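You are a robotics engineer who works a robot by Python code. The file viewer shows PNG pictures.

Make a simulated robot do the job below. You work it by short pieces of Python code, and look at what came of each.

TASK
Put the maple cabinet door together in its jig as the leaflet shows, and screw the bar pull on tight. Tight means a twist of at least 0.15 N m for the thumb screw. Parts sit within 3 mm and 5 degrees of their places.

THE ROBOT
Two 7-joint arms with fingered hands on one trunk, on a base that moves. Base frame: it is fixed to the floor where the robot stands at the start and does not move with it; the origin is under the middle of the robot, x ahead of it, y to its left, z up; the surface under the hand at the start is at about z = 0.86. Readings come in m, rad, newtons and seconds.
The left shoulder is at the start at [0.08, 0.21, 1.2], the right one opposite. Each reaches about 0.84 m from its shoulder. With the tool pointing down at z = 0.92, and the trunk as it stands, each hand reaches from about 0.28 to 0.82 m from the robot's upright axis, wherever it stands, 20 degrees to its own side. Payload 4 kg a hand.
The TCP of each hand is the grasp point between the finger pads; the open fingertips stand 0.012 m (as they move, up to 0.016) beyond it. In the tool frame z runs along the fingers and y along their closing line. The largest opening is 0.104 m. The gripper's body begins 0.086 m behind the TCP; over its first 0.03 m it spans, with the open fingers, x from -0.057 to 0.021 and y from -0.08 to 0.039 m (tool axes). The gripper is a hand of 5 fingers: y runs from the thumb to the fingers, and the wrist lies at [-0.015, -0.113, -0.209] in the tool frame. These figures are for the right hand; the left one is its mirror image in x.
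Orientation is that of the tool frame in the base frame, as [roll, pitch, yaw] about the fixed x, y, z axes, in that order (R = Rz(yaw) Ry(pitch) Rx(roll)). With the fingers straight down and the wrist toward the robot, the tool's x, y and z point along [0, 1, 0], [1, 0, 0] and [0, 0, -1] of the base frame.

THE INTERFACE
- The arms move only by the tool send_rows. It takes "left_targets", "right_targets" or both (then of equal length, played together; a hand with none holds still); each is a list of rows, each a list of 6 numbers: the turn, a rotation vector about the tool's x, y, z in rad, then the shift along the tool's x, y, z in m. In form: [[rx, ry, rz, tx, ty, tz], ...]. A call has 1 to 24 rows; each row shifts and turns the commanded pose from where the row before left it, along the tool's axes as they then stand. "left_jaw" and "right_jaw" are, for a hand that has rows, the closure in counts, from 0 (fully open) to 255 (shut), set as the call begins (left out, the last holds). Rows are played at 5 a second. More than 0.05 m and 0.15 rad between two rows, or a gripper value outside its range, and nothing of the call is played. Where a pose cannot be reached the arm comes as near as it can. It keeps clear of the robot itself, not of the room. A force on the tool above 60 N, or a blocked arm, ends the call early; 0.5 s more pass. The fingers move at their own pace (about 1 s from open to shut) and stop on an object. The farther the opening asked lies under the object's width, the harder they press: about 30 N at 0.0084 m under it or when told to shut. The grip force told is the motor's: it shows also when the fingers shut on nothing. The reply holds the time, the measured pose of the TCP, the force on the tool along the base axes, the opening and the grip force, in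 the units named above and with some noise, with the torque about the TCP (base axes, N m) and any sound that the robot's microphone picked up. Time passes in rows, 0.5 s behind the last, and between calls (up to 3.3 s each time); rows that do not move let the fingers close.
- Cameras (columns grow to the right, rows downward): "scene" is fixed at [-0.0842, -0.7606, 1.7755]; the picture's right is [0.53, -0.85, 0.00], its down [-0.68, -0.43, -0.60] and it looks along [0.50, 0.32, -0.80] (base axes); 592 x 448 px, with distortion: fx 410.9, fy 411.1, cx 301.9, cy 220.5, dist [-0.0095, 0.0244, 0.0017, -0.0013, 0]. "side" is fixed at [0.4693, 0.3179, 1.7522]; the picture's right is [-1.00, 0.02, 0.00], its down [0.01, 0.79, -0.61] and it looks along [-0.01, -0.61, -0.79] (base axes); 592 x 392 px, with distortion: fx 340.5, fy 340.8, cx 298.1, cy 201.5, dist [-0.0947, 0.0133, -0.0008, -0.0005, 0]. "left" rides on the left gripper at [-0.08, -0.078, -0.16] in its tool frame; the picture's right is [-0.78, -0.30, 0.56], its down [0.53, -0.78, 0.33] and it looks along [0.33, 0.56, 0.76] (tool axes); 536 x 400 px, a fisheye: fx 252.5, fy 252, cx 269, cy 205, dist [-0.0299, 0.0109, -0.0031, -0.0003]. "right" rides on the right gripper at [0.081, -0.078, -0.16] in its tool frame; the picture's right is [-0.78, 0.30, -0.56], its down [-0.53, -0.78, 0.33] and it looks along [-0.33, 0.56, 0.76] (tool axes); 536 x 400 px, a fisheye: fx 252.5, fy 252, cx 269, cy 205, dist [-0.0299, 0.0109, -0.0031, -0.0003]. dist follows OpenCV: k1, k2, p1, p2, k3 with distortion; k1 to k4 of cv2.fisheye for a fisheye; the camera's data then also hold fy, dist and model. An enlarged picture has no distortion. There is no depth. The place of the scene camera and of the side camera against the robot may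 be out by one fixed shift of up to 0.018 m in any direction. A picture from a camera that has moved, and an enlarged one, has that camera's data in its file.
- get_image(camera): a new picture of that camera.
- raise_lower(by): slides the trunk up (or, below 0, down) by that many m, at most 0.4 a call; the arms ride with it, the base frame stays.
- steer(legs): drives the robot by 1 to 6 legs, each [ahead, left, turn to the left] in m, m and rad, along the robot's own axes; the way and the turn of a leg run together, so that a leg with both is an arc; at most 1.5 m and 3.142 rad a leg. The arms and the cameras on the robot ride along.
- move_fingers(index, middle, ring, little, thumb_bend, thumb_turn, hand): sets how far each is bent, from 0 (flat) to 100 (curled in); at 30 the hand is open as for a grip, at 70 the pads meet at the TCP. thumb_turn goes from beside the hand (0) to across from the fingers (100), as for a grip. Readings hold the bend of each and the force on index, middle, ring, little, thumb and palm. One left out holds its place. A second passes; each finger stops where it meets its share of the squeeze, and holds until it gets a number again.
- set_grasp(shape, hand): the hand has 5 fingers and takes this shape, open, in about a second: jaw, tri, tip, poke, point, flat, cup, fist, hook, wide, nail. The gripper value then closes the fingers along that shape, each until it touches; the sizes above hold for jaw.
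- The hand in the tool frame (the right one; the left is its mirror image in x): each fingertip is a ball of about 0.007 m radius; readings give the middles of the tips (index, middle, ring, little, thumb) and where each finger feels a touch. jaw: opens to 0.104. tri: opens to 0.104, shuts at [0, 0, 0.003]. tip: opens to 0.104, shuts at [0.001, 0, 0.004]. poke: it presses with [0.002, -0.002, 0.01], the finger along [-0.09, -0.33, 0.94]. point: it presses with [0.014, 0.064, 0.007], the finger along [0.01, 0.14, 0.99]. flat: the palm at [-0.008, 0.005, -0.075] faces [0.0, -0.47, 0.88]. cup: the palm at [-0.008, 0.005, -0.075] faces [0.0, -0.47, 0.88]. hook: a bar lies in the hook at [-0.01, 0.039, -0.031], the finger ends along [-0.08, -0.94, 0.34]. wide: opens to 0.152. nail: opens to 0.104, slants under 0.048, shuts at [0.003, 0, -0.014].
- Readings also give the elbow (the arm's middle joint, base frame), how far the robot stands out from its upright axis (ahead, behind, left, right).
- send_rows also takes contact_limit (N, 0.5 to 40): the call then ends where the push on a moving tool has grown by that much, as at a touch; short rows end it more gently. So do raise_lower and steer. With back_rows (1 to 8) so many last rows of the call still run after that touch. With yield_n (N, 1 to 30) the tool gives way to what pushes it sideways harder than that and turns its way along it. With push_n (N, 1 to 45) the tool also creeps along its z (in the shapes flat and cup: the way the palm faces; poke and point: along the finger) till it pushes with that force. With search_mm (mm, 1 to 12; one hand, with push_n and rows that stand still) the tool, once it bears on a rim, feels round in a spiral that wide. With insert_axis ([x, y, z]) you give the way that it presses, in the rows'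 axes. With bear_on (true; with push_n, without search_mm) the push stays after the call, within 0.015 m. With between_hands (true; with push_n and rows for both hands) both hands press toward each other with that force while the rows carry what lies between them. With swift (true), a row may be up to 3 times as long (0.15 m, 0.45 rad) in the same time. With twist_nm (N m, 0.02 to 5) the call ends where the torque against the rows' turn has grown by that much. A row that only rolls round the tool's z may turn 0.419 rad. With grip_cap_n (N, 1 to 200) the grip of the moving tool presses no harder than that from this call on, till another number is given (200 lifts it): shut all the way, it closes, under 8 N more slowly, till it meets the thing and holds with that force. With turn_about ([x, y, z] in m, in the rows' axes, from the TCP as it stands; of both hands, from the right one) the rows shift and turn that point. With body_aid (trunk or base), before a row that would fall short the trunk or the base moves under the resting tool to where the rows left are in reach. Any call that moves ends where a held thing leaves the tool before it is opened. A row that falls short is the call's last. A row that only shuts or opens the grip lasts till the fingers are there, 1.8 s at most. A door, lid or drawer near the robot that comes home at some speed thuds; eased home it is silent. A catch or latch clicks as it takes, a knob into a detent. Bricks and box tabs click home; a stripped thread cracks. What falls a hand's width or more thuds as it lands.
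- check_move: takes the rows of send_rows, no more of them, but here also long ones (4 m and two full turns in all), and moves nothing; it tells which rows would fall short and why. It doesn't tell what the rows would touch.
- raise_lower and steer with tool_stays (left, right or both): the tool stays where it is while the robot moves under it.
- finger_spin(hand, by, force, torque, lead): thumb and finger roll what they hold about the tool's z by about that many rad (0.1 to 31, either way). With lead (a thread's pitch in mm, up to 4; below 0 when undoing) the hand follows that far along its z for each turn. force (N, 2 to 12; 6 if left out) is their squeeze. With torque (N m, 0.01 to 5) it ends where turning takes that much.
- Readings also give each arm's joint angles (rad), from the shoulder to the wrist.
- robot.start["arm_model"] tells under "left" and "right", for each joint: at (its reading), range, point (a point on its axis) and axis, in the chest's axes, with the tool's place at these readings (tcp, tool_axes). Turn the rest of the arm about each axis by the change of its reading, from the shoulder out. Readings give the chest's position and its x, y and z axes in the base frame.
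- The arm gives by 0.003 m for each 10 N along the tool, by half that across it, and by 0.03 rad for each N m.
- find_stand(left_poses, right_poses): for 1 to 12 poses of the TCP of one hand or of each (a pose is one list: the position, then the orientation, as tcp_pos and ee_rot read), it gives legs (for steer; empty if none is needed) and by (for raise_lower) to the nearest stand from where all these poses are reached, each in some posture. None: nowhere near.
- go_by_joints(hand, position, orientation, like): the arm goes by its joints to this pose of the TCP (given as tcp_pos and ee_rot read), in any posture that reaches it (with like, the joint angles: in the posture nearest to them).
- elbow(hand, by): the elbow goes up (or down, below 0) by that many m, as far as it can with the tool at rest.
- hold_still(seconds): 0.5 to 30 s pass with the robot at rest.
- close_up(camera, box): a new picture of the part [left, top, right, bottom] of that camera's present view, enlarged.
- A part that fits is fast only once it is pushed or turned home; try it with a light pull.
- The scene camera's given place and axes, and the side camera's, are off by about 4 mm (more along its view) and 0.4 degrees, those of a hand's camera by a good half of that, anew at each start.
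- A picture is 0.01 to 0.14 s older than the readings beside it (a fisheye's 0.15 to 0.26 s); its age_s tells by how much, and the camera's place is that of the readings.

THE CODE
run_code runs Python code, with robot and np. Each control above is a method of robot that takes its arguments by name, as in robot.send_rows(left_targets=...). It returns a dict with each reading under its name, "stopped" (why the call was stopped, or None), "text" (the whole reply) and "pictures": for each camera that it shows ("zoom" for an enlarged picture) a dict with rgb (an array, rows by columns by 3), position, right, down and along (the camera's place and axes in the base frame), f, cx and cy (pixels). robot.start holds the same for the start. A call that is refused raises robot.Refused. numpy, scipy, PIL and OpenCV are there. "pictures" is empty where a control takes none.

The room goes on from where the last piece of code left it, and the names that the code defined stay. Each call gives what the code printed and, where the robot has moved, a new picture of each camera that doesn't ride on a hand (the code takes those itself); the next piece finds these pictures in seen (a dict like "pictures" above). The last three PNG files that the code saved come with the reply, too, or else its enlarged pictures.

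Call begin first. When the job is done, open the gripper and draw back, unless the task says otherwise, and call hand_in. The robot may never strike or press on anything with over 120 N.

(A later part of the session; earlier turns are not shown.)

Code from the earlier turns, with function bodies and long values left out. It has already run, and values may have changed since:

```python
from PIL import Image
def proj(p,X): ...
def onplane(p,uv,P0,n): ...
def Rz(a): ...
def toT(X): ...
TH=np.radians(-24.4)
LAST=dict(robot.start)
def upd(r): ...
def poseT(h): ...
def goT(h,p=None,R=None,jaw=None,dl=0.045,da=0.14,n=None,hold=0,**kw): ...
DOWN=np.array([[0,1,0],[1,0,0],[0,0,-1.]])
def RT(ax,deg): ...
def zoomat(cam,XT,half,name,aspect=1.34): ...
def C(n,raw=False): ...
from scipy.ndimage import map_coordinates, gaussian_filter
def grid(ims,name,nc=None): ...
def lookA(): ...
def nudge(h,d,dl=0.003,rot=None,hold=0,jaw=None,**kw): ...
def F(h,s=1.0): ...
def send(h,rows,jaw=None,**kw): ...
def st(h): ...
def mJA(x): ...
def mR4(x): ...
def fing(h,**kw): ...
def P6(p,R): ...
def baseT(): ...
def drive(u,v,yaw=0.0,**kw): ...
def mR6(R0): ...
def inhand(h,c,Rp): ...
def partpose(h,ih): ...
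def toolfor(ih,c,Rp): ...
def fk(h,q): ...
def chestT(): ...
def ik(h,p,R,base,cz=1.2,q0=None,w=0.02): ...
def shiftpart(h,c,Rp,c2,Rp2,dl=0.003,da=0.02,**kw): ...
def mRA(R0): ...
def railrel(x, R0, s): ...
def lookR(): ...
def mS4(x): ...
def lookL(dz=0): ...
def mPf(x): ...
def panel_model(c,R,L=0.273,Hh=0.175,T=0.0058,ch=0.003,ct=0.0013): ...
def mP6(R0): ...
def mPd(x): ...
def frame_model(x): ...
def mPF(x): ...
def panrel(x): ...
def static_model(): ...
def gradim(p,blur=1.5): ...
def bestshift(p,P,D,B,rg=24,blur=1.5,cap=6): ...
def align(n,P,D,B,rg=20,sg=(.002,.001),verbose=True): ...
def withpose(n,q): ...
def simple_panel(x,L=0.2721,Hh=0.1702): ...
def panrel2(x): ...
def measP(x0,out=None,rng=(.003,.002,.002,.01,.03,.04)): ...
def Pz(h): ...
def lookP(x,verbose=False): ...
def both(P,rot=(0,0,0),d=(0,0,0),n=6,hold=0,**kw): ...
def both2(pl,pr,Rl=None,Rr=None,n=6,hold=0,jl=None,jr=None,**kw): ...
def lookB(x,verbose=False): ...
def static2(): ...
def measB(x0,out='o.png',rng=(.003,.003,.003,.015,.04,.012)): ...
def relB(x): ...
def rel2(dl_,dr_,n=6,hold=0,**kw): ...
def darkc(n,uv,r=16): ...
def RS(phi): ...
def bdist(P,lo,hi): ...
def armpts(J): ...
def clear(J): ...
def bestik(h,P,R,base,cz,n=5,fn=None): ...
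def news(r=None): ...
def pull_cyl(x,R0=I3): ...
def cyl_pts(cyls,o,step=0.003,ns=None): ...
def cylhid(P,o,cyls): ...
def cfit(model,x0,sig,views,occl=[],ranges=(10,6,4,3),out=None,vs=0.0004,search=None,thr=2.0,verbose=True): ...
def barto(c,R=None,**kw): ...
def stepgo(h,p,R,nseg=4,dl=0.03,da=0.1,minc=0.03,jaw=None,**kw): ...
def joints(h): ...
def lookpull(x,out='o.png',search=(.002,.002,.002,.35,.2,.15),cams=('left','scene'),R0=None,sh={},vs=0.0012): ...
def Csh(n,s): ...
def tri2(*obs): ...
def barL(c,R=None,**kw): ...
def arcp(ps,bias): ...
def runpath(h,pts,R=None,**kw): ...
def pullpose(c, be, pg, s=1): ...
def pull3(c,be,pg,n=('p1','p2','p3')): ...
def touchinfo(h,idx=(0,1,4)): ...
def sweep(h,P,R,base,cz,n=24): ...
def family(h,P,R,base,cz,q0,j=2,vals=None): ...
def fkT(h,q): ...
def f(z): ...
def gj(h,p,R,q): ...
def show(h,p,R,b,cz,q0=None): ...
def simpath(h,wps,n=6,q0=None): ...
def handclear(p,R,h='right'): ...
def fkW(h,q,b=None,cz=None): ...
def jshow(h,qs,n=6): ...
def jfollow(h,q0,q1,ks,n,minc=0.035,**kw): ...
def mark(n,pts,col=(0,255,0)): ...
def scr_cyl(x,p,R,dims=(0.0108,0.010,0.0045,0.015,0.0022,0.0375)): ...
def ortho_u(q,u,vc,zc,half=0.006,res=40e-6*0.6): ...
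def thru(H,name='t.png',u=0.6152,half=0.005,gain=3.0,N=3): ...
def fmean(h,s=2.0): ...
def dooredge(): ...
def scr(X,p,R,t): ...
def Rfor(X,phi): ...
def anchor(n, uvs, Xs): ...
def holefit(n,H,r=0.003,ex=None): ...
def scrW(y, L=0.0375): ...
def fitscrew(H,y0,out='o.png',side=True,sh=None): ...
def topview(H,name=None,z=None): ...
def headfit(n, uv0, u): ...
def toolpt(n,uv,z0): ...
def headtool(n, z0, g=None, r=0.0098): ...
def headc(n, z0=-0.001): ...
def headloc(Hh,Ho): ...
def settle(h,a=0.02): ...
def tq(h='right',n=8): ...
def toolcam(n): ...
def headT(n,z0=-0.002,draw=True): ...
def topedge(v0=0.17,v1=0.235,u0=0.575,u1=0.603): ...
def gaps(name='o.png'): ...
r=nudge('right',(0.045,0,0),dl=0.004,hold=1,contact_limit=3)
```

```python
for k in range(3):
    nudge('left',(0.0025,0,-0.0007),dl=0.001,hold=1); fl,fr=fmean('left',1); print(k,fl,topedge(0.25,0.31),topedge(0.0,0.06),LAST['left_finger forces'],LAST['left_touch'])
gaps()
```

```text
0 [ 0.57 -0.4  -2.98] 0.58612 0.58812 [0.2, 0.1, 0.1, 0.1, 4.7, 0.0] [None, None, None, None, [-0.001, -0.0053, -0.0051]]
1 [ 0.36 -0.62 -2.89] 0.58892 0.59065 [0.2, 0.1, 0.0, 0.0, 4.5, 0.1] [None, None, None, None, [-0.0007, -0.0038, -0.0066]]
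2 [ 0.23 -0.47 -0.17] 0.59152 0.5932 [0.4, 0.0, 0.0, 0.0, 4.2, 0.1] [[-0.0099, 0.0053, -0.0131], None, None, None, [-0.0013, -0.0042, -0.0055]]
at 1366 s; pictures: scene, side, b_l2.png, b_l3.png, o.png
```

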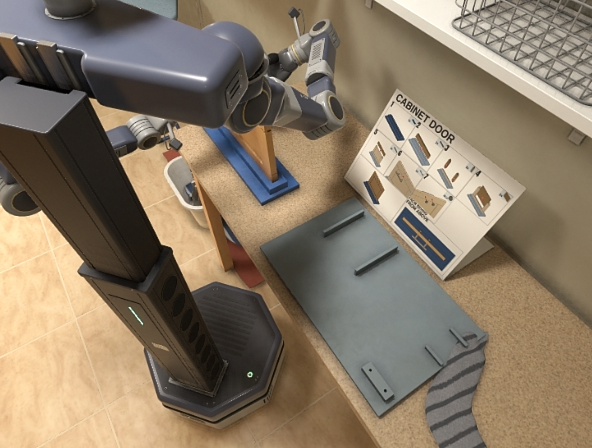

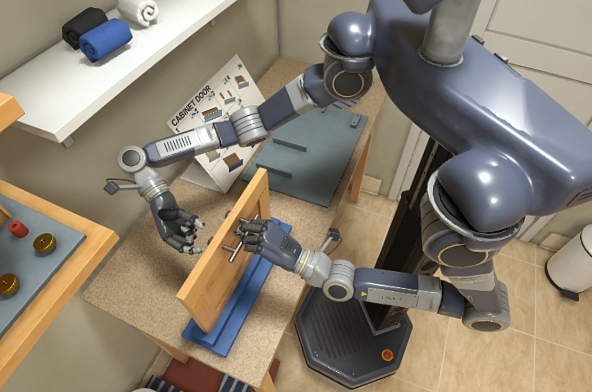

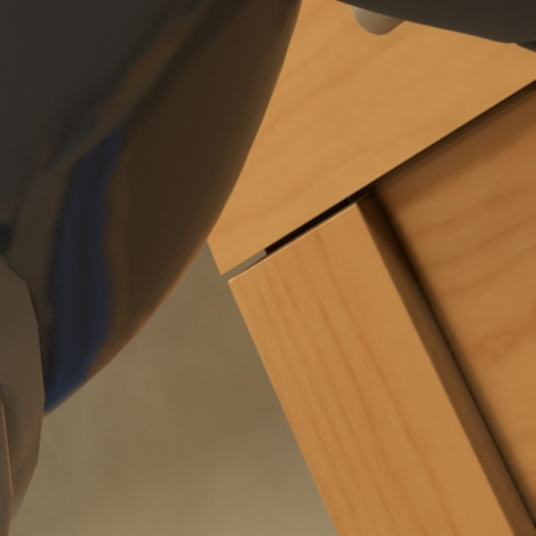

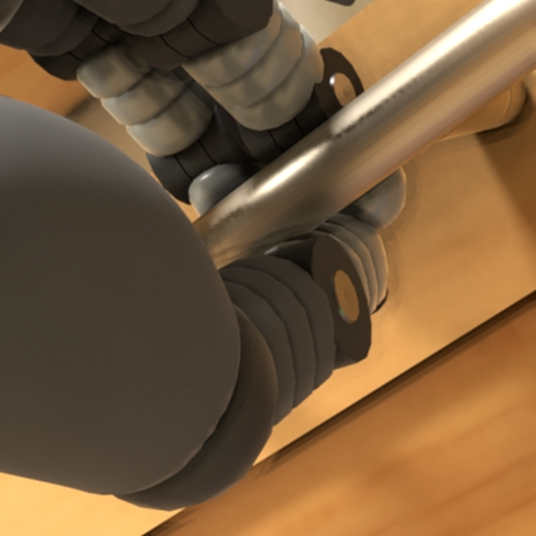

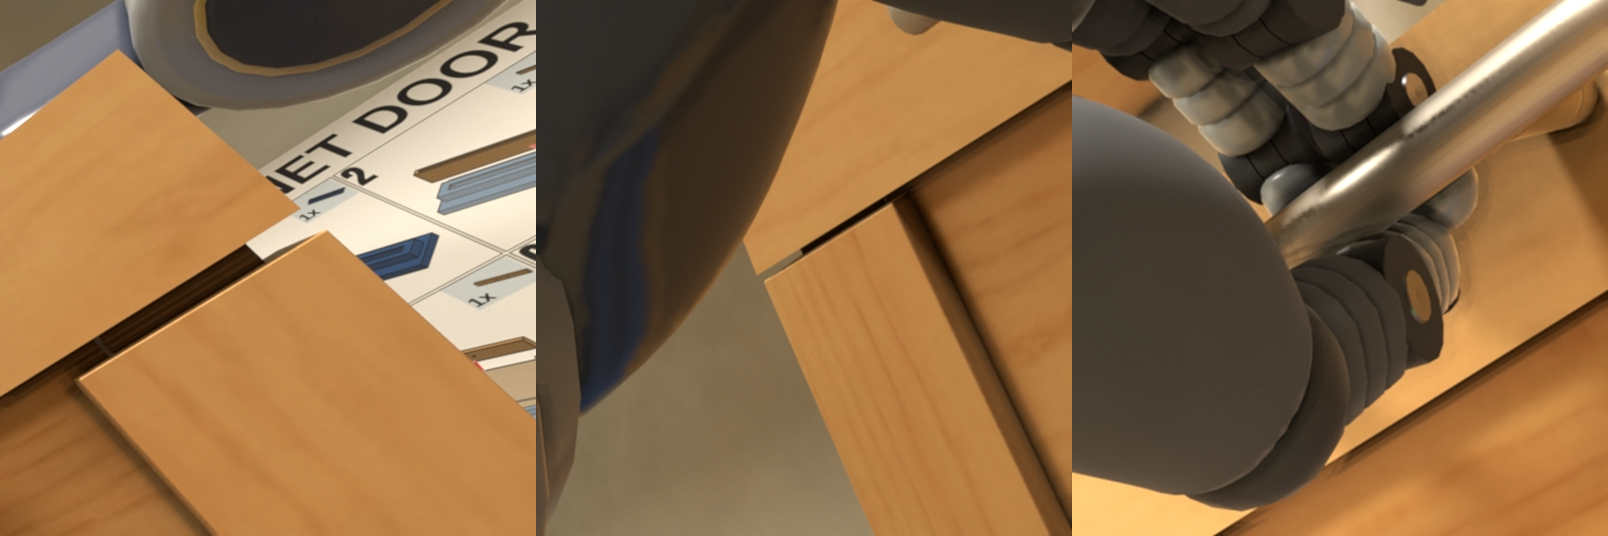

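```python
for k in range(2):
    nudge('left',(0.0019,0,-0.0006),dl=0.001,hold=1); fl,fr=fmean('left',1); print(k,fl,topedge(0.25,0.31),topedge(0.0,0.06),LAST['left_finger forces'],LAST['left_touch'],toT(LAST['left_torque']))
gaps()
```

```text
0 [ 0.73 -0.52 -2.51] 0.5932 0.59495 [0.3, 0.0, 0.1, 0.1, 4.7, 0.0] [None, None, None, None, [-0.0014, -0.0045, -0.0051]] [-0.0008 -0.0223  0.05  ]
1 [ 0.44 -0.54 -0.17] 0.59477 0.59655 [0.4, 0.0, 0.0, 0.0, 4.2, 0.0] [[-0.0096, 0.0047, -0.0116], None, None, None, [-0.0012, -0.0037, -0.006]] [ 0.0083 -0.0182 -0.01  ]
at 1370 s; pictures: scene, side, b_l2.png, b_l3.png, o.png
```

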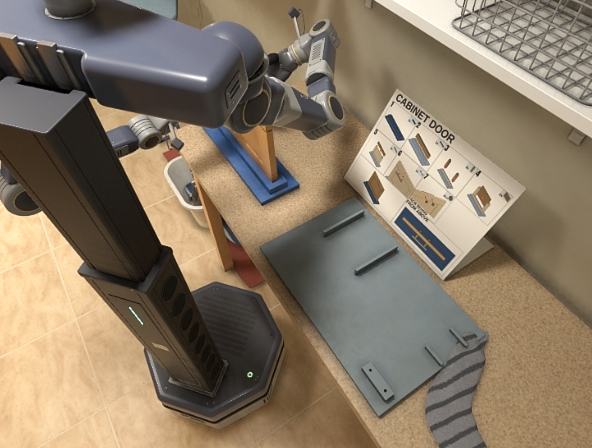

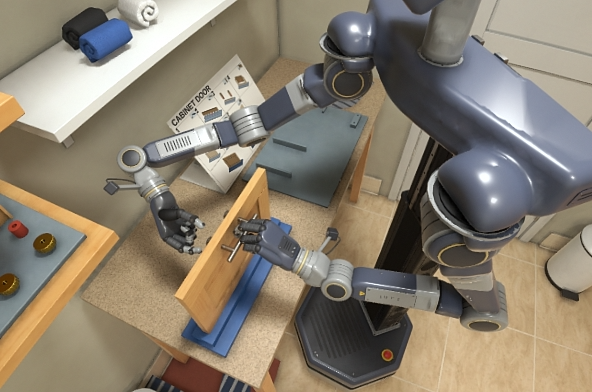

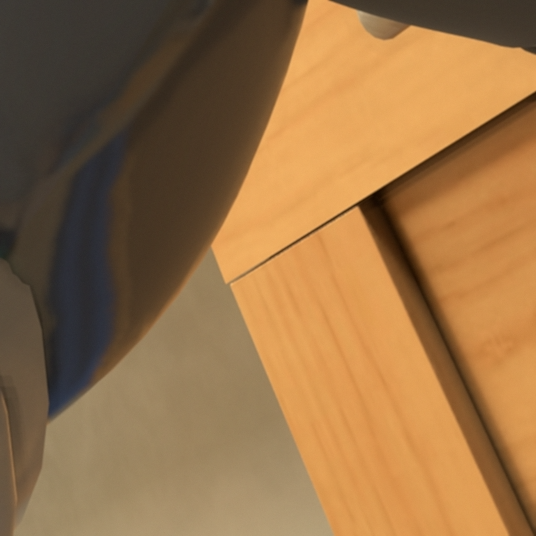

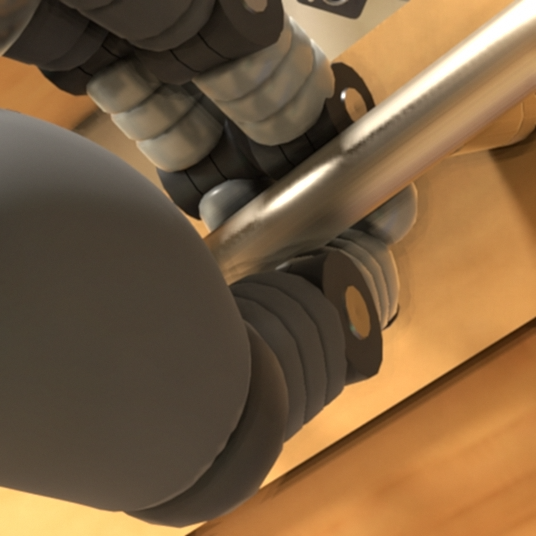

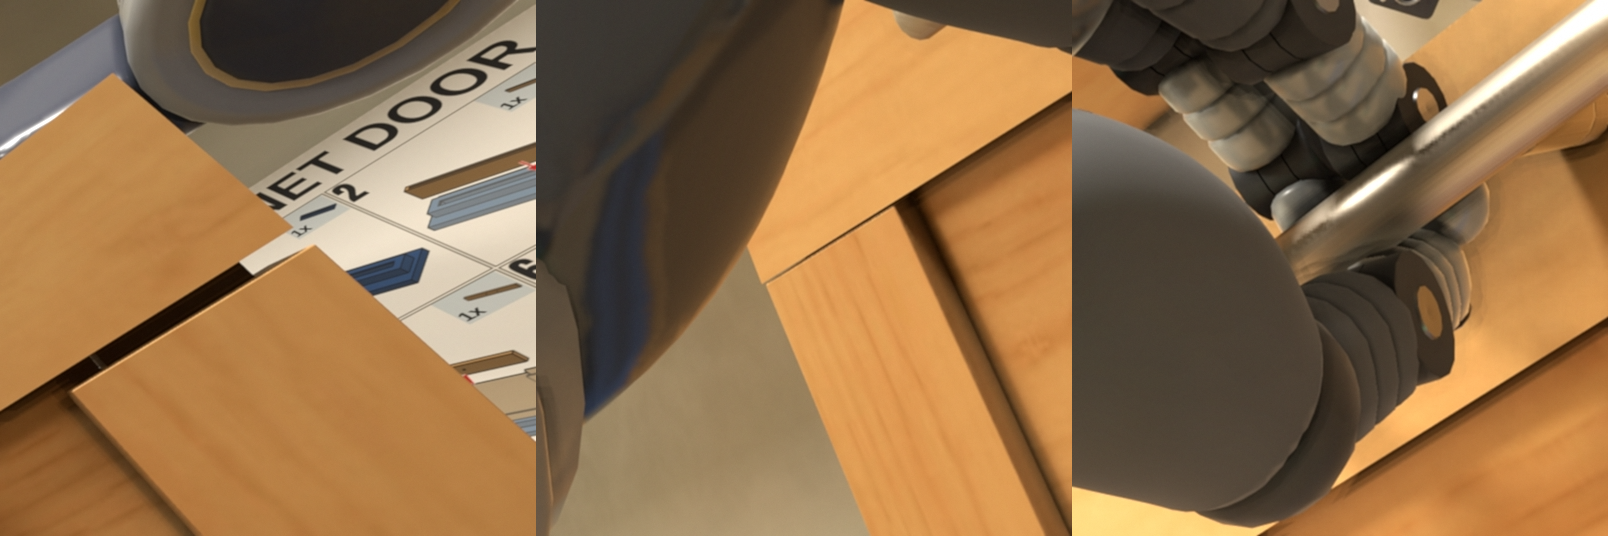

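```python
for k in range(2):
    nudge('left',(0.0005,0,-0.0011),rot=(0.006,0,0),dl=0.002,hold=1); fl,fr=fmean('left',1); print(k,fl,topedge(0.25,0.31),topedge(0.0,0.06),LAST['left_finger forces'],LAST['left_touch'],toT(LAST['left_torque']))
gaps()
```

```text
0 [ 0.44 -0.83 -0.21] 0.59457 0.5959 [0.5, 0.0, 0.0, 0.0, 4.0, 0.0] [[-0.0097, 0.0045, -0.0123], None, None, None, [-0.0009, -0.0039, -0.0049]] [0.0182 0.0083 0.03  ]
1 [ 0.52 -1.15 -0.27] 0.59535 0.5956 [0.4, 0.1, 0.0, 0.0, 3.9, 0.0] [[-0.0103, 0.0054, -0.0127], None, None, None, [-0.0012, -0.0033, -0.0054]] [ 0.0165 -0.0364  0.01  ]
at 1373 s; pictures: scene, side, b_l2.png, b_l3.png, o.png
```

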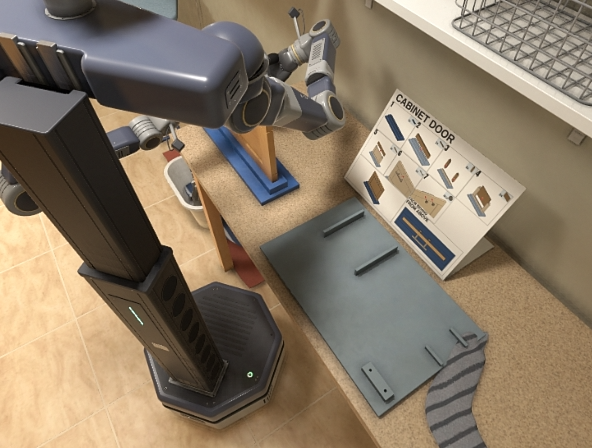

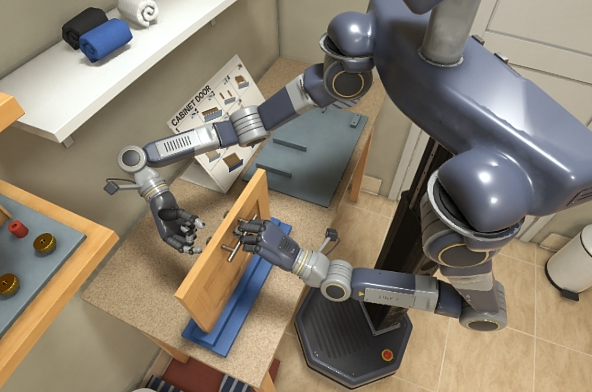

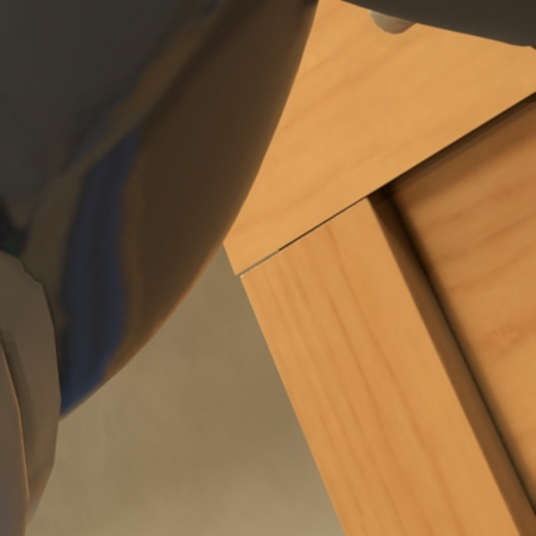

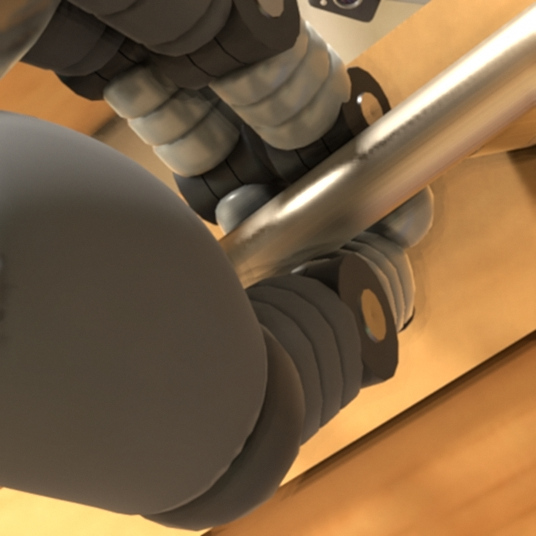

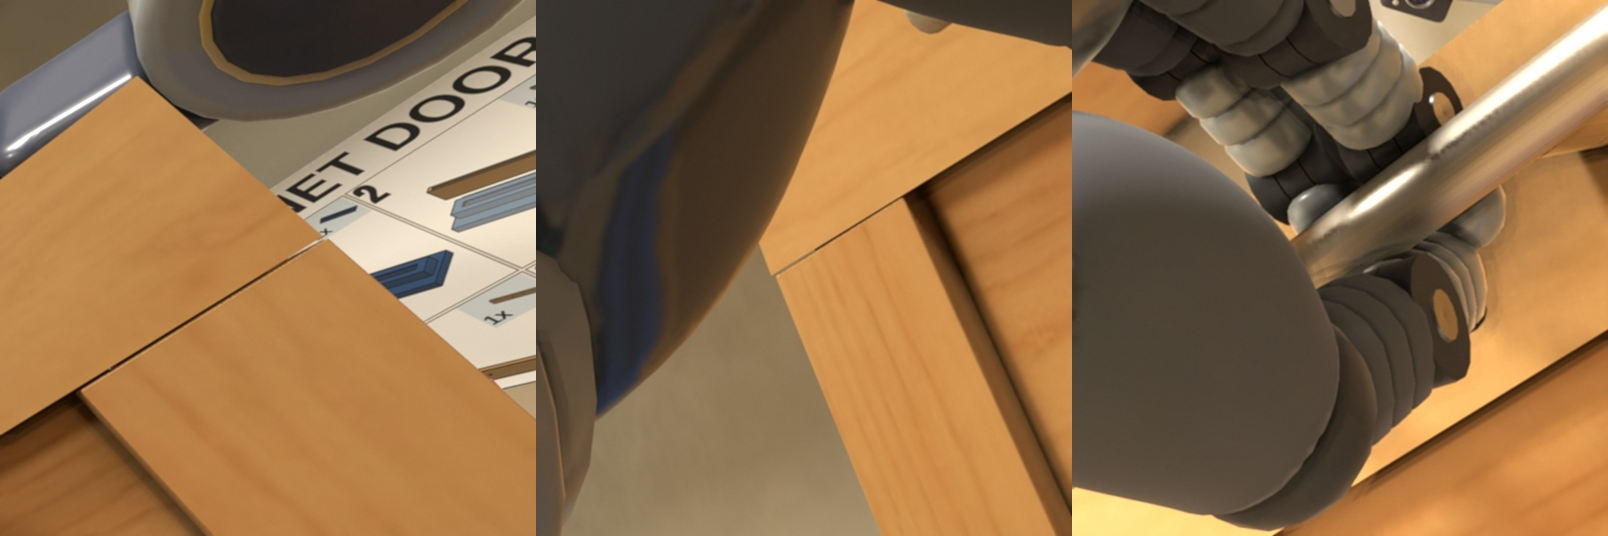

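```python
r=send('left',[[0.]*6]*6,jaw=198); fl,fr=fmean('left',1); print(fl,topedge(0.25,0.31),topedge(0.0,0.06),LAST['left_finger forces'],LAST['left_fingertips']); st('left')
gaps('o1.png')
if np.linalg.norm(fl)<1.5:
    r=send('left',[[0,0,0,0,0,-0.003]]*12,contact_limit=2.5); fl,fr=fmean('left',1); print(fl,topedge(0.25,0.31),topedge(0.0,0.06),LAST['left_finger forces']); st('left')
gaps()
```

```text
[ 0.11 -0.12  0.04] 0.59547 0.59652 [0.0, 0.0, 0.0, 0.1, 0.0, 0.1] [[-0.0094, 0.0178, 0.0041], [0.0093, 0.0177, 0.0042], [0.0252, -0.0067, -0.0559], [0.0359, -0.0094, -0.0625], [-0.0001, -0.0186, 0.0028]]
L [0.5733 0.1537 1.1144] y [ 0.349 -0.035  0.937] z [ 0.936  0.064 -0.346] F [0.3 1.  0. ] M [-0.   -0.01  0.01] op 0.0225 g 0.0 [0.0, 0.0, 0.0, 0.1, 0.0, 0.1] 
[-0.26  0.02 -0.01] 0.59547 0.59652 [0.1, 0.0, 0.1, 0.1, 0.0, 0.0]
L [0.5395 0.1515 1.1274] y [ 0.349 -0.035  0.937] z [ 0.936  0.064 -0.346] F [ 0.2 -0.   0.8] M [0.01 0.02 0.03] op 0.0225 g 0.1 [0.1, 0.0, 0.1, 0.1, 0.0, 0.0]
at 1380 s; pictures: scene, side, b_l2.png, b_l3.png, o.png
```

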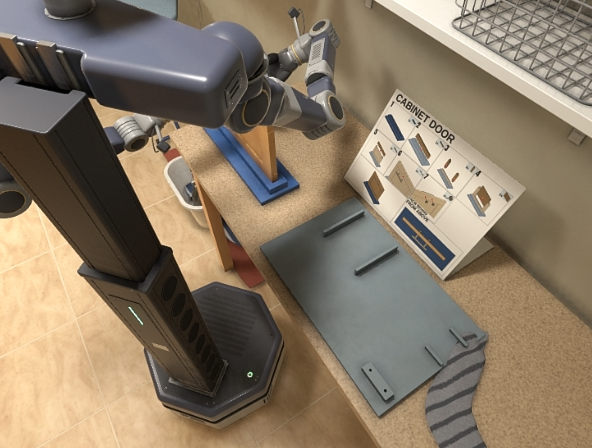

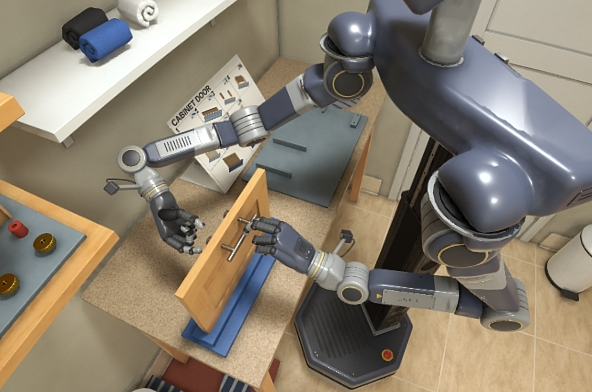

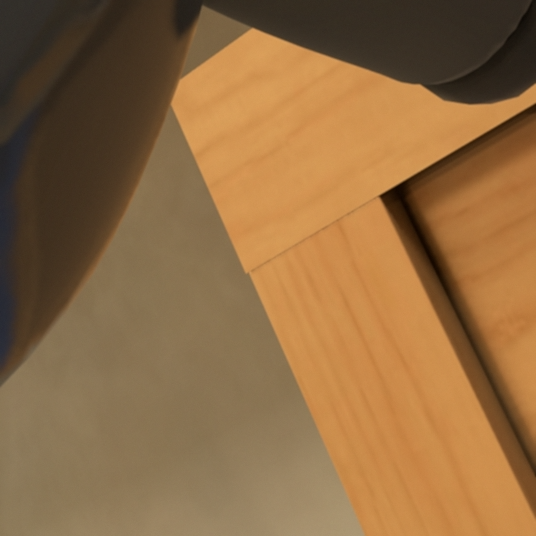

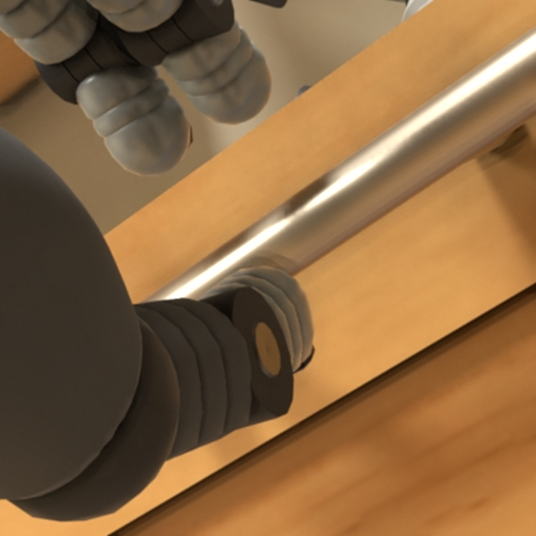

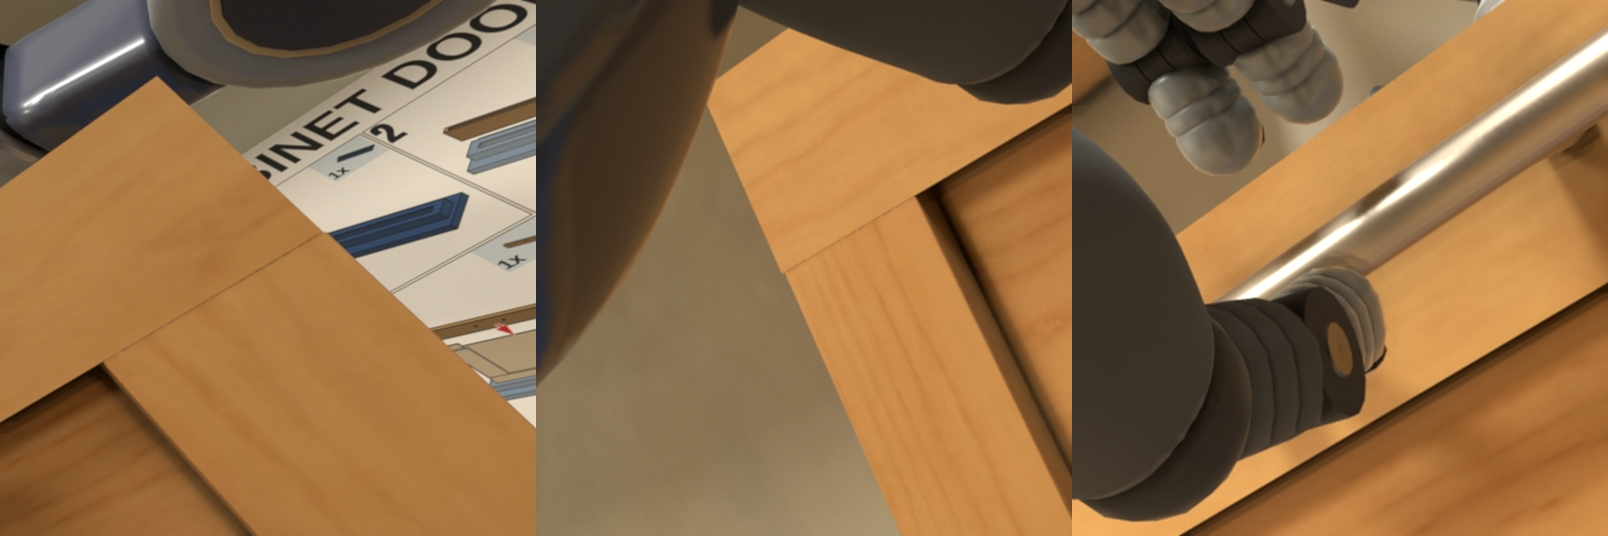

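```python
b=baseT(); cz=LAST['chest position'][2]; print(LAST['left_joint angles'])
for tilt in(0,-10,-20,-30):
    Rt=RT('y',tilt)@DOWN
    for z in(1.17,1.139): q=show('left',np.array([0.6055,0.152,z]),Rt,b,cz)
    print(tilt,Rt[:,2])
simpath('left',[((0.53,0.152,1.185),RT('y',-50)@DOWN),((0.6055,0.152,1.18),RT('y',-10)@DOWN)],n=4)
```

```text
[-0.485, -0.574, -0.031, 2.007, -0.365, 0.459, 0.304]
[0.606 0.152 1.17 ] q [ 0.08  0.93 -0.89  1.91  0.62 -1.77  0.49] e 0.002 m 0.24 elb [0.336 0.314 1.169] wr [0.492 0.167 1.379] cl 0.165 door
[0.606 0.152 1.139] q [ 0.1   0.83 -0.93  1.91  0.54 -1.7   0.45] e 0.001 m 0.31 elb [0.317 0.304 1.146] wr [0.492 0.167 1.348] cl 0.157 door
0 [ 0.  0. -1.]
[0.606 0.152 1.17 ] q [-0.18  0.6  -0.51  2.04  0.26 -1.73  0.19] e 0.000 m 0.27 elb [0.311 0.226 1.1  ] wr [0.457 0.167 1.356] cl 0.169 door
[0.606 0.152 1.139] q [-0.14  0.5  -0.55  2.04  0.22 -1.63  0.15] e 0.000 m 0.38 elb [0.284 0.216 1.085] wr [0.457 0.167 1.325] cl 0.166 door
-10 [ 0.1736  0.     -0.9848]
[0.606 0.152 1.17 ] q [ 0.13  0.53 -0.84  2.15  0.26 -1.48  0.27] e 0.000 m 0.42 elb [0.263 0.252 1.091] wr [0.427 0.167 1.328] cl 0.191 door
[0.606 0.152 1.139] q [-0.1   0.31 -0.55  2.13  0.15 -1.39  0.07] e 0.000 m 0.44 elb [0.236 0.19  1.066] wr [0.427 0.167 1.297] cl 0.179 door
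-20 [ 0.342   0.     -0.9397]
[0.606 0.152 1.17 ] q [ 0.    0.23 -0.63  2.21  0.14 -1.23  0.04] e 0.000 m 0.35 elb [0.214 0.183 1.061] wr [0.403 0.167 1.294] cl 0.197 door
[0.606 0.152 1.139] q [-0.12  0.1  -0.48  2.18  0.13 -1.1  -0.06] e 0.000 m 0.39 elb [0.185 0.153 1.056] wr [0.403 0.167 1.263] cl 0.179 door
-30 [ 0.5    0.    -0.866]
[0.537 0.152 1.142] q [-0.51 -0.58 -0.01  2.12 -0.6   0.27  0.56] e 0.000 m 0.44 elb [0.004 0.105 1.116] wr [0.299 0.159 1.129] cl 0.236 table
[0.535 0.152 1.156] q [-0.76 -0.58  0.14  2.24 -0.83  0.04  0.88] e 0.000 m 0.33 elb [0.    0.147 1.116] wr [0.297 0.161 1.164] cl 0.250 door
[0.532 0.152 1.171] q [-0.55 -0.53  0.04  2.34  0.72 -0.27 -0.7 ] e 0.000 m 0.23 elb [0.014 0.113 1.108] wr [0.296 0.164 1.198] cl 0.256 door
[0.53  0.152 1.185] q [-0.44 -0.45 -0.02  2.43  0.5  -0.52 -0.47] e 0.000 m 0.14 elb [0.038 0.101 1.095] wr [0.297 0.167 1.233] cl 0.263 door

[0.549 0.152 1.184] q [-0.45 -0.16 -0.06  2.43  0.23 -0.94 -0.19] e 0.000 m 0.14 elb [0.114 0.123 1.064] wr [0.327 0.167 1.271] cl 0.248 door
[0.568 0.152 1.182] q [ 0.07  0.16 -0.66  2.35  0.16 -1.31  0.  ] e 0.000 m 0.21 elb [0.196 0.171 1.058] wr [0.365 0.167 1.307] cl 0.227 table
[0.587 0.152 1.181] q [ 0.48  0.97 -1.33  2.22  0.47 -1.36  0.73] e 0.000 m 0.34 elb [0.255 0.373 1.183] wr [0.408 0.167 1.339] cl 0.220 door
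[0.606 0.152 1.18 ] q [ 0.4   1.39 -1.42  2.04  0.83 -1.28  0.94] e 0.000 m 0.52 elb [0.295 0.411 1.299] wr [0.457 0.167 1.366] cl 0.211 wsh
at 1380 s; pictures: none, as the robot has not moved
```

```python
stepgo('right',(0.68,0.197,1.115),RS(28),nseg=3,dl=0.01,da=0.05,minc=0.03,jaw=172); st('right')
RLT=RT('y',-10)@DOWN
ok=stepgo('left',(0.525,0.152,1.16),RT('y',-60)@DOWN,nseg=2,dl=0.01,da=0.05)
if ok: ok=stepgo('left',(0.54,0.152,1.19),RT('y',-45)@DOWN,nseg=2,dl=0.01,da=0.05)
if ok: ok=stepgo('left',(0.6055,0.152,1.18),RLT,nseg=4,dl=0.012,da=0.05,jaw=165)
upd(robot.hold_still(seconds=1)); st('left'); print(LAST['left_joint angles'],LAST['left_fingertips'])
zoomat('side',(0.61,0.158,1.16),34,'b_d',1.0); zoomat('right',(0.61,0.158,1.15),80,'b_r',1.0); zoomat('left',(0.6055,0.152,1.15),60,'b_l',1.0)
```

```text
r tcp [0.665 0.199 1.109] elbow [ 0.677 -0.123  1.167] wrist [0.869 0.107 1.186] clear 0.050 door
r tcp [0.672 0.197 1.115] elbow [ 0.673 -0.125  1.162] wrist [0.877 0.096 1.174] clear 0.048 door
r tcp [0.679 0.196 1.114] elbow [ 0.67  -0.122  1.16 ] wrist [0.884 0.089 1.158] clear 0.044 door
R [0.6787 0.1961 1.1145] y [-0.     0.882 -0.47 ] z [-1.    -0.001 -0.002] F [-0.3 -0.6 -0.3] M [-0.01  0.04 -0.01] op 0.0333 g 0.2 [0.1, 0.1, 0.0, 0.0, 0.0, 0.0] 
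l tcp [0.533 0.151 1.144] elbow [-0.007  0.121  1.122] wrist [0.291 0.161 1.13 ] clear 0.240 table
l tcp [0.525 0.152 1.159] elbow [-0.016  0.159  1.13 ] wrist [0.282 0.168 1.166] clear 0.265 door
l tcp [0.533 0.153 1.176] elbow [0.012 0.221 1.122] wrist [0.293 0.168 1.214] clear 0.262 door
l tcp [0.541 0.15  1.19 ] elbow [0.063 0.248 1.103] wrist [0.307 0.166 1.257] clear 0.261 door
l tcp [0.557 0.152 1.187] elbow [0.142 0.168 1.06 ] wrist [0.336 0.165 1.29 ] clear 0.249 door
l tcp [0.574 0.151 1.186] elbow [0.242 0.053 1.075] wrist [0.371 0.168 1.321] clear 0.205 table
l tcp [0.588 0.152 1.183] elbow [0.296 0.029 1.102] wrist [0.407 0.166 1.345] clear 0.194 table
l tcp [0.605 0.153 1.179] elbow [0.339 0.019 1.131] wrist [0.452 0.168 1.367] clear 0.167 door
L [0.6048 0.1531 1.1791] y [0.985 0.001 0.173] z [ 0.173  0.    -0.985] F [ 0.8 -0.3  0. ] M [-0.    0.03 -0.02] op 0.036 g 0.1 [0.0, 0.1, 0.0, 0.0, 0.0, 0.0] 
[-1.281, 0.763, 0.824, 2.066, -0.302, -1.765, -0.517] [[-0.0095, 0.0251, 0.0041], [0.0088, 0.0248, 0.0039], [0.0252, -0.0067, -0.0559], [0.0359, -0.0094, -0.0625], [-0.0005, -0.0266, 0.0027]]
at 1394 s; pictures: scene, side, b_d.png, b_r.png, b_l.png
```

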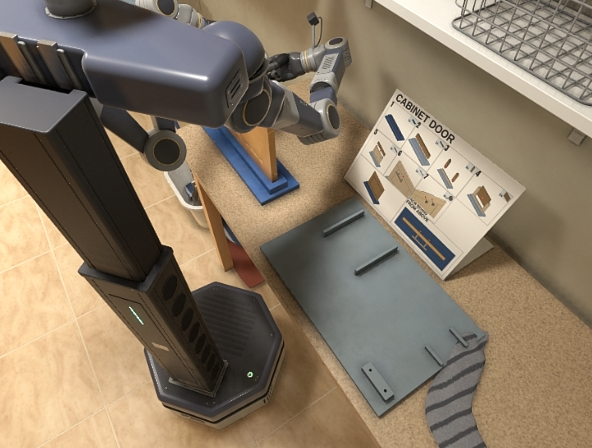

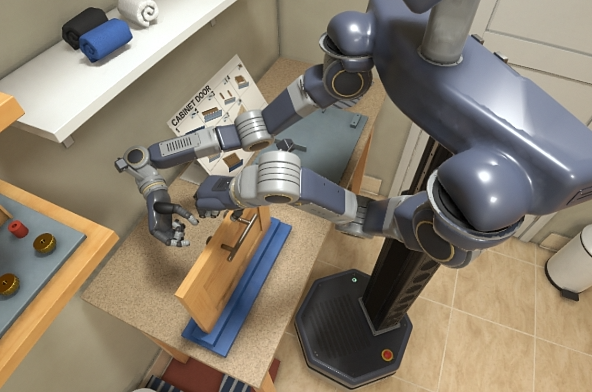

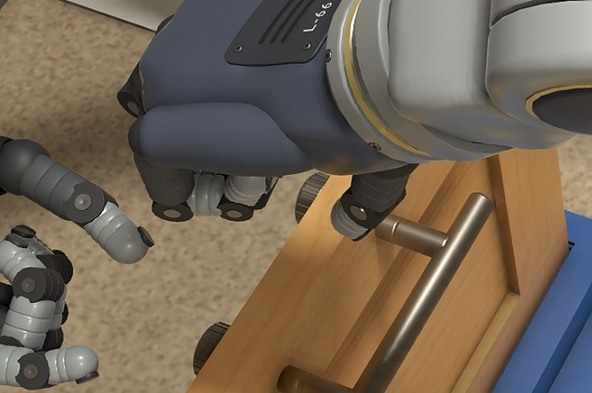

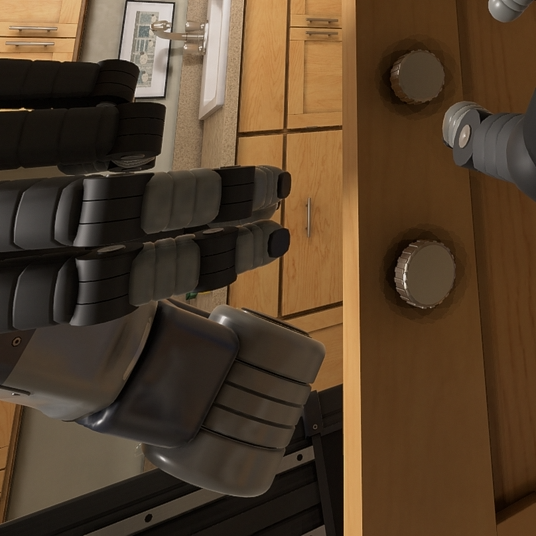

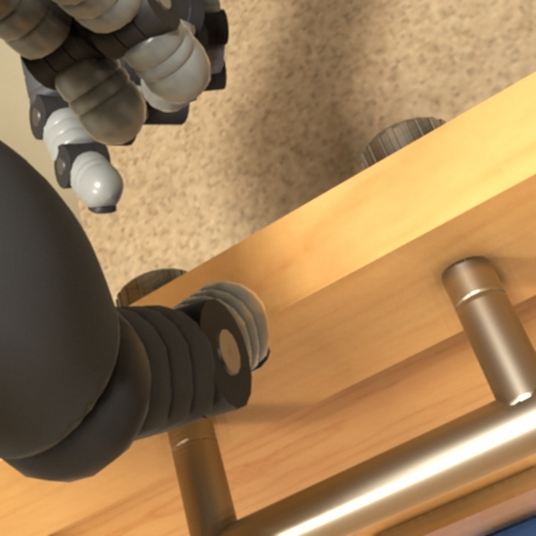

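```python
r=goT('left',(0.6035,0.151,1.155),RLT,dl=0.005,hold=1,contact_limit=2.5)
if not r['stopped']: r=goT('left',(0.6035,0.151,1.138),RLT,dl=0.002,hold=2,contact_limit=2.5)
print(fmean('left',1),topedge(0.25,0.31)); st('left'); print(LAST['left_fingertips'],joints('left')[3])
zoomat('side',(0.605,0.158,1.135),22,'b_d',1.0); zoomat('right',(0.615,0.152,1.14),40,'b_r',1.0); zoomat('left',(0.6055,0.152,1.135),45,'b_l',1.0)
pl,Rl=poseT('left'); T_=[pl+Rl@np.array(LAST['left_fingertips'][i]) for i in(0,1,4)]; print(np.round(T_,4))
grid([mark(n,T_) for n in('b_d','b_r','b_l')],'o.png')
```

```text
(array([-0.09,  0.32,  0.19]), array([ 0.16, -0.21,  0.07])) 0.59547
L [0.6025 0.1491 1.1372] y [0.985 0.001 0.173] z [ 0.173  0.    -0.985] F [0.5 0.1 0.6] M [0.   0.   0.02] op 0.036 g 0.0 [0.1, 0.0, 0.1, 0.0, 0.0, 0.0] 
[[-0.0095, 0.0251, 0.0041], [0.0088, 0.0248, 0.0039], [0.0252, -0.0067, -0.0559], [0.0359, -0.0094, -0.0625], [-0.0005, -0.0266, 0.0027]] [0.2969 0.0307 1.1022]
[[0.628  0.1396 1.1375]
 [0.6276 0.1579 1.1376]
 [0.5768 0.1486 1.1299]]
at 1399 s; pictures: scene, side, b_r.png, b_l.png, o.png
```

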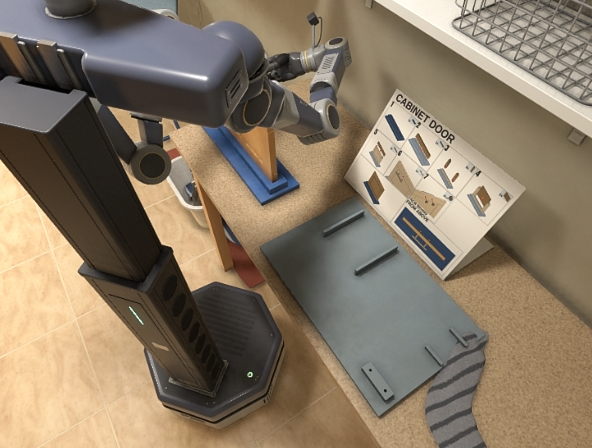

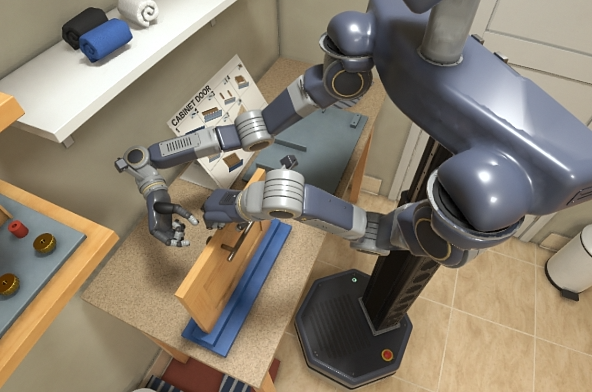

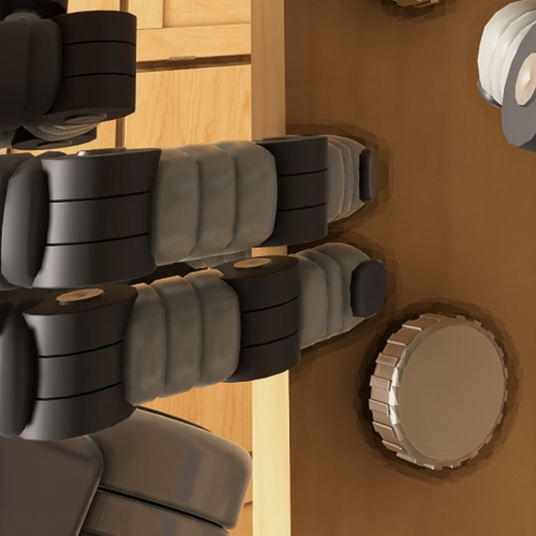

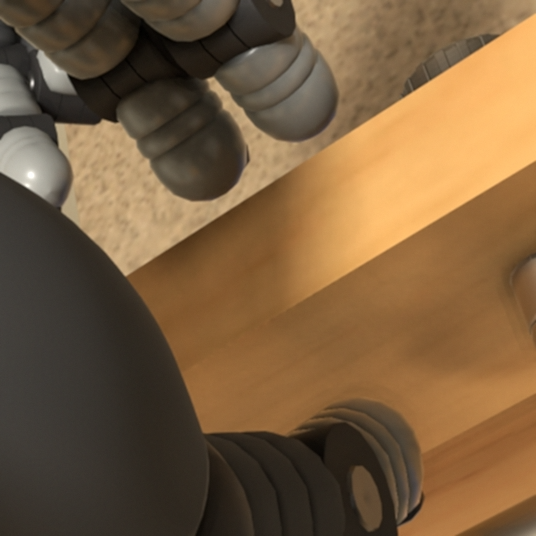

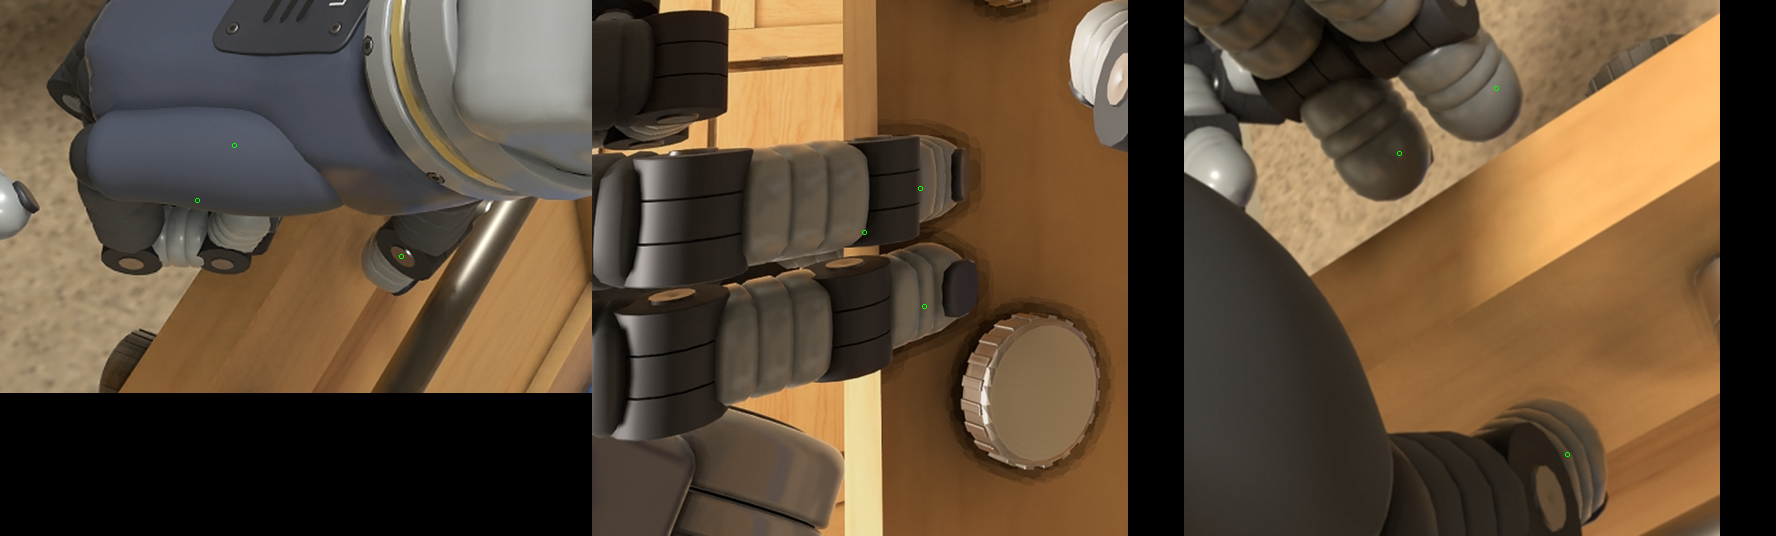

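```python
for nm,uv in(('back',(330,147)),('front',(400,243))):
    print(nm,toT(onplane(C('b_l'),uv,np.array([0,0,1.1414]),np.array([0,0,1.]))))
nudge('left',(0.0012,0,-0.001),dl=0.002,hold=1)
r=send('left',[[0.]*6]*4,jaw=200); print(fmean('left',1),topedge(0.25,0.31),topedge(0.0,0.06),LAST['left_finger forces'],LAST['left_opening'])
r=send('left',[[0.]*6]*8,jaw=255,grip_cap_n=4); print(fmean('left',1),topedge(0.25,0.31),LAST['left_finger forces'],LAST['left_opening']); touchinfo('left')
```

```text
back [0.6139 0.1379 1.1414]
front [0.5948 0.1326 1.1414]
(array([0.09, 0.33, 0.01]), array([ 0.13, -0.11, -0.12])) 0.59557 0.58885 [0.1, 0.1, 0.1, 0.0, 0.0, 0.0] 0.0214
(array([-0.34,  0.15,  0.15]), array([ 0.05, -0.21,  0.15])) 0.59547 [2.2, 2.4, 0.1, 0.1, 4.7, 0.0] 0.0136
0: tip [-8.8 14.9  4.5] d [-0.2 -5.  -2. ] ang -22 | 1: tip [ 7.7 14.9  5. ] d [ 0.4 -6.5 -1.9] ang -16 | 4: tip [ -0.1 -15.8   3.3] d [-0.1  5.7  0.8] ang 8 [2.2, 2.4, 0.1, 0.1, 4.7, 0.0]
at 1406 s; pictures: scene, side, e_d.png
```

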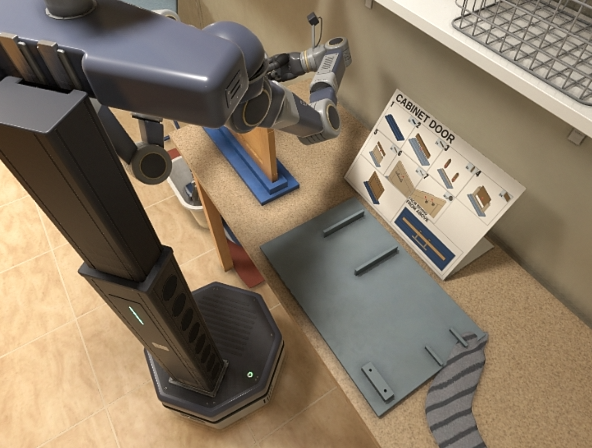

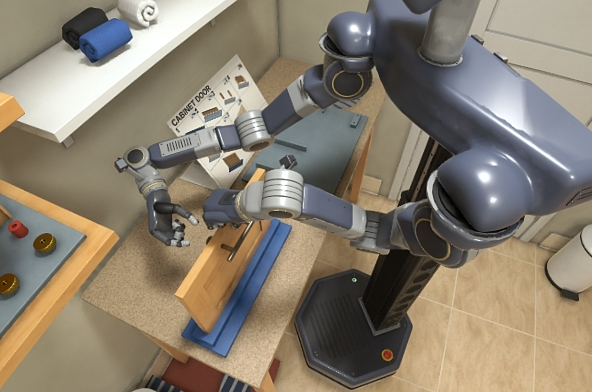

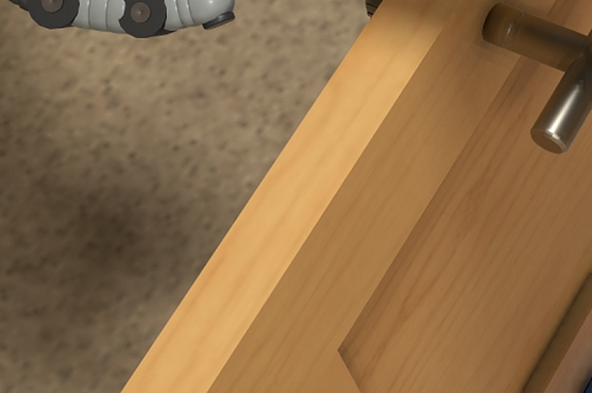

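```python
for cap in(10,20):
    r=send('left',[[0.]*6]*6,jaw=255,grip_cap_n=cap); print(cap,fmean('left',1),topedge(0.25,0.31),LAST['left_finger forces'],LAST['left_opening'])
fing('left',little=100); print(fmean('left',1),topedge(0.25,0.31)); touchinfo('left')
for k in range(3):
    fl,fr=fmean('left',1)
    if fl[2]>5: break
    nudge('left',(0,0,-0.0011),dl=0.002,hold=2); print(fmean('left',1),topedge(0.25,0.31),LAST['left_finger forces'])
touchinfo('left')
zoomat('right',(0.615,0.158,1.125),60,'b_r',1.0)
```

```text
10 (array([-0.09,  0.28, -0.16]), array([-0.06,  0.07,  0.18])) 0.59542 [5.0, 4.7, 0.0, 0.1, 9.9, 0.1] 0.0122
20 (array([-0.47,  0.15,  0.04]), array([-0.07,  0.01,  0.08])) 0.5954 [8.9, 10.3, 0.1, 0.1, 19.5, 0.0] 0.012
[65.0, 65.0, 100.0, 100.0, 65.0, 100.0] [[-0.0091, 0.0136, 0.0035], [0.0083, 0.0146, 0.004], [0.0251, -0.0038, -0.0656], [0.0354, -0.0093, -0.0682], [-0.001, -0.0159, 0.0031]] [9.6, 9.9, 0.0, 0.0, 19.9, 0.1] 0.0147 19.5
(array([-0.42,  0.18,  0.05]), array([-0.07,  0.29,  0.24])) 0.5954
0: tip [-9.1 13.6  3.5] d [ 0.4 -4.4 -0.4] ang -5 | 1: tip [ 8.3 14.6  4. ] d [-0.6 -5.8 -0.6] ang -6 | 4: tip [ -1.  -15.9   3.1] d [1.5 5.4 1. ] ang 10 [9.8, 9.9, 0.1, 0.0, 20.0, 0.0]
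(array([-0.25, -0.12,  1.28]), array([-0.05,  0.23, -0.04])) 0.59487 [9.8, 10.1, 0.1, 0.0, 20.0, 0.0]
(array([0.11, 0.37, 2.96]), array([-0.01,  0.07,  0.19])) 0.59497 [10.1, 10.5, 0.1, 0.0, 20.6, 0.0]
(array([-0.16, -0.44,  5.19]), array([-0.27, -0.11,  0.19])) 0.59562 [10.4, 10.7, 0.0, 0.1, 21.4, 0.0]
0: tip [-9.1 13.6  3.5] d [-0.5 -4.6 -0.3] ang -4 | 1: tip [ 8.3 14.6  4. ] d [-0.7 -5.  -1.7] ang -19 | 4: tip [  0.4 -13.6   3.2] d [-0.3  4.   0.7] ang 10 [10.4, 10.7, 0.0, 0.1, 21.4, 0.0]
at 1420 s; pictures: scene, side, e_d.png, b_r.png
```

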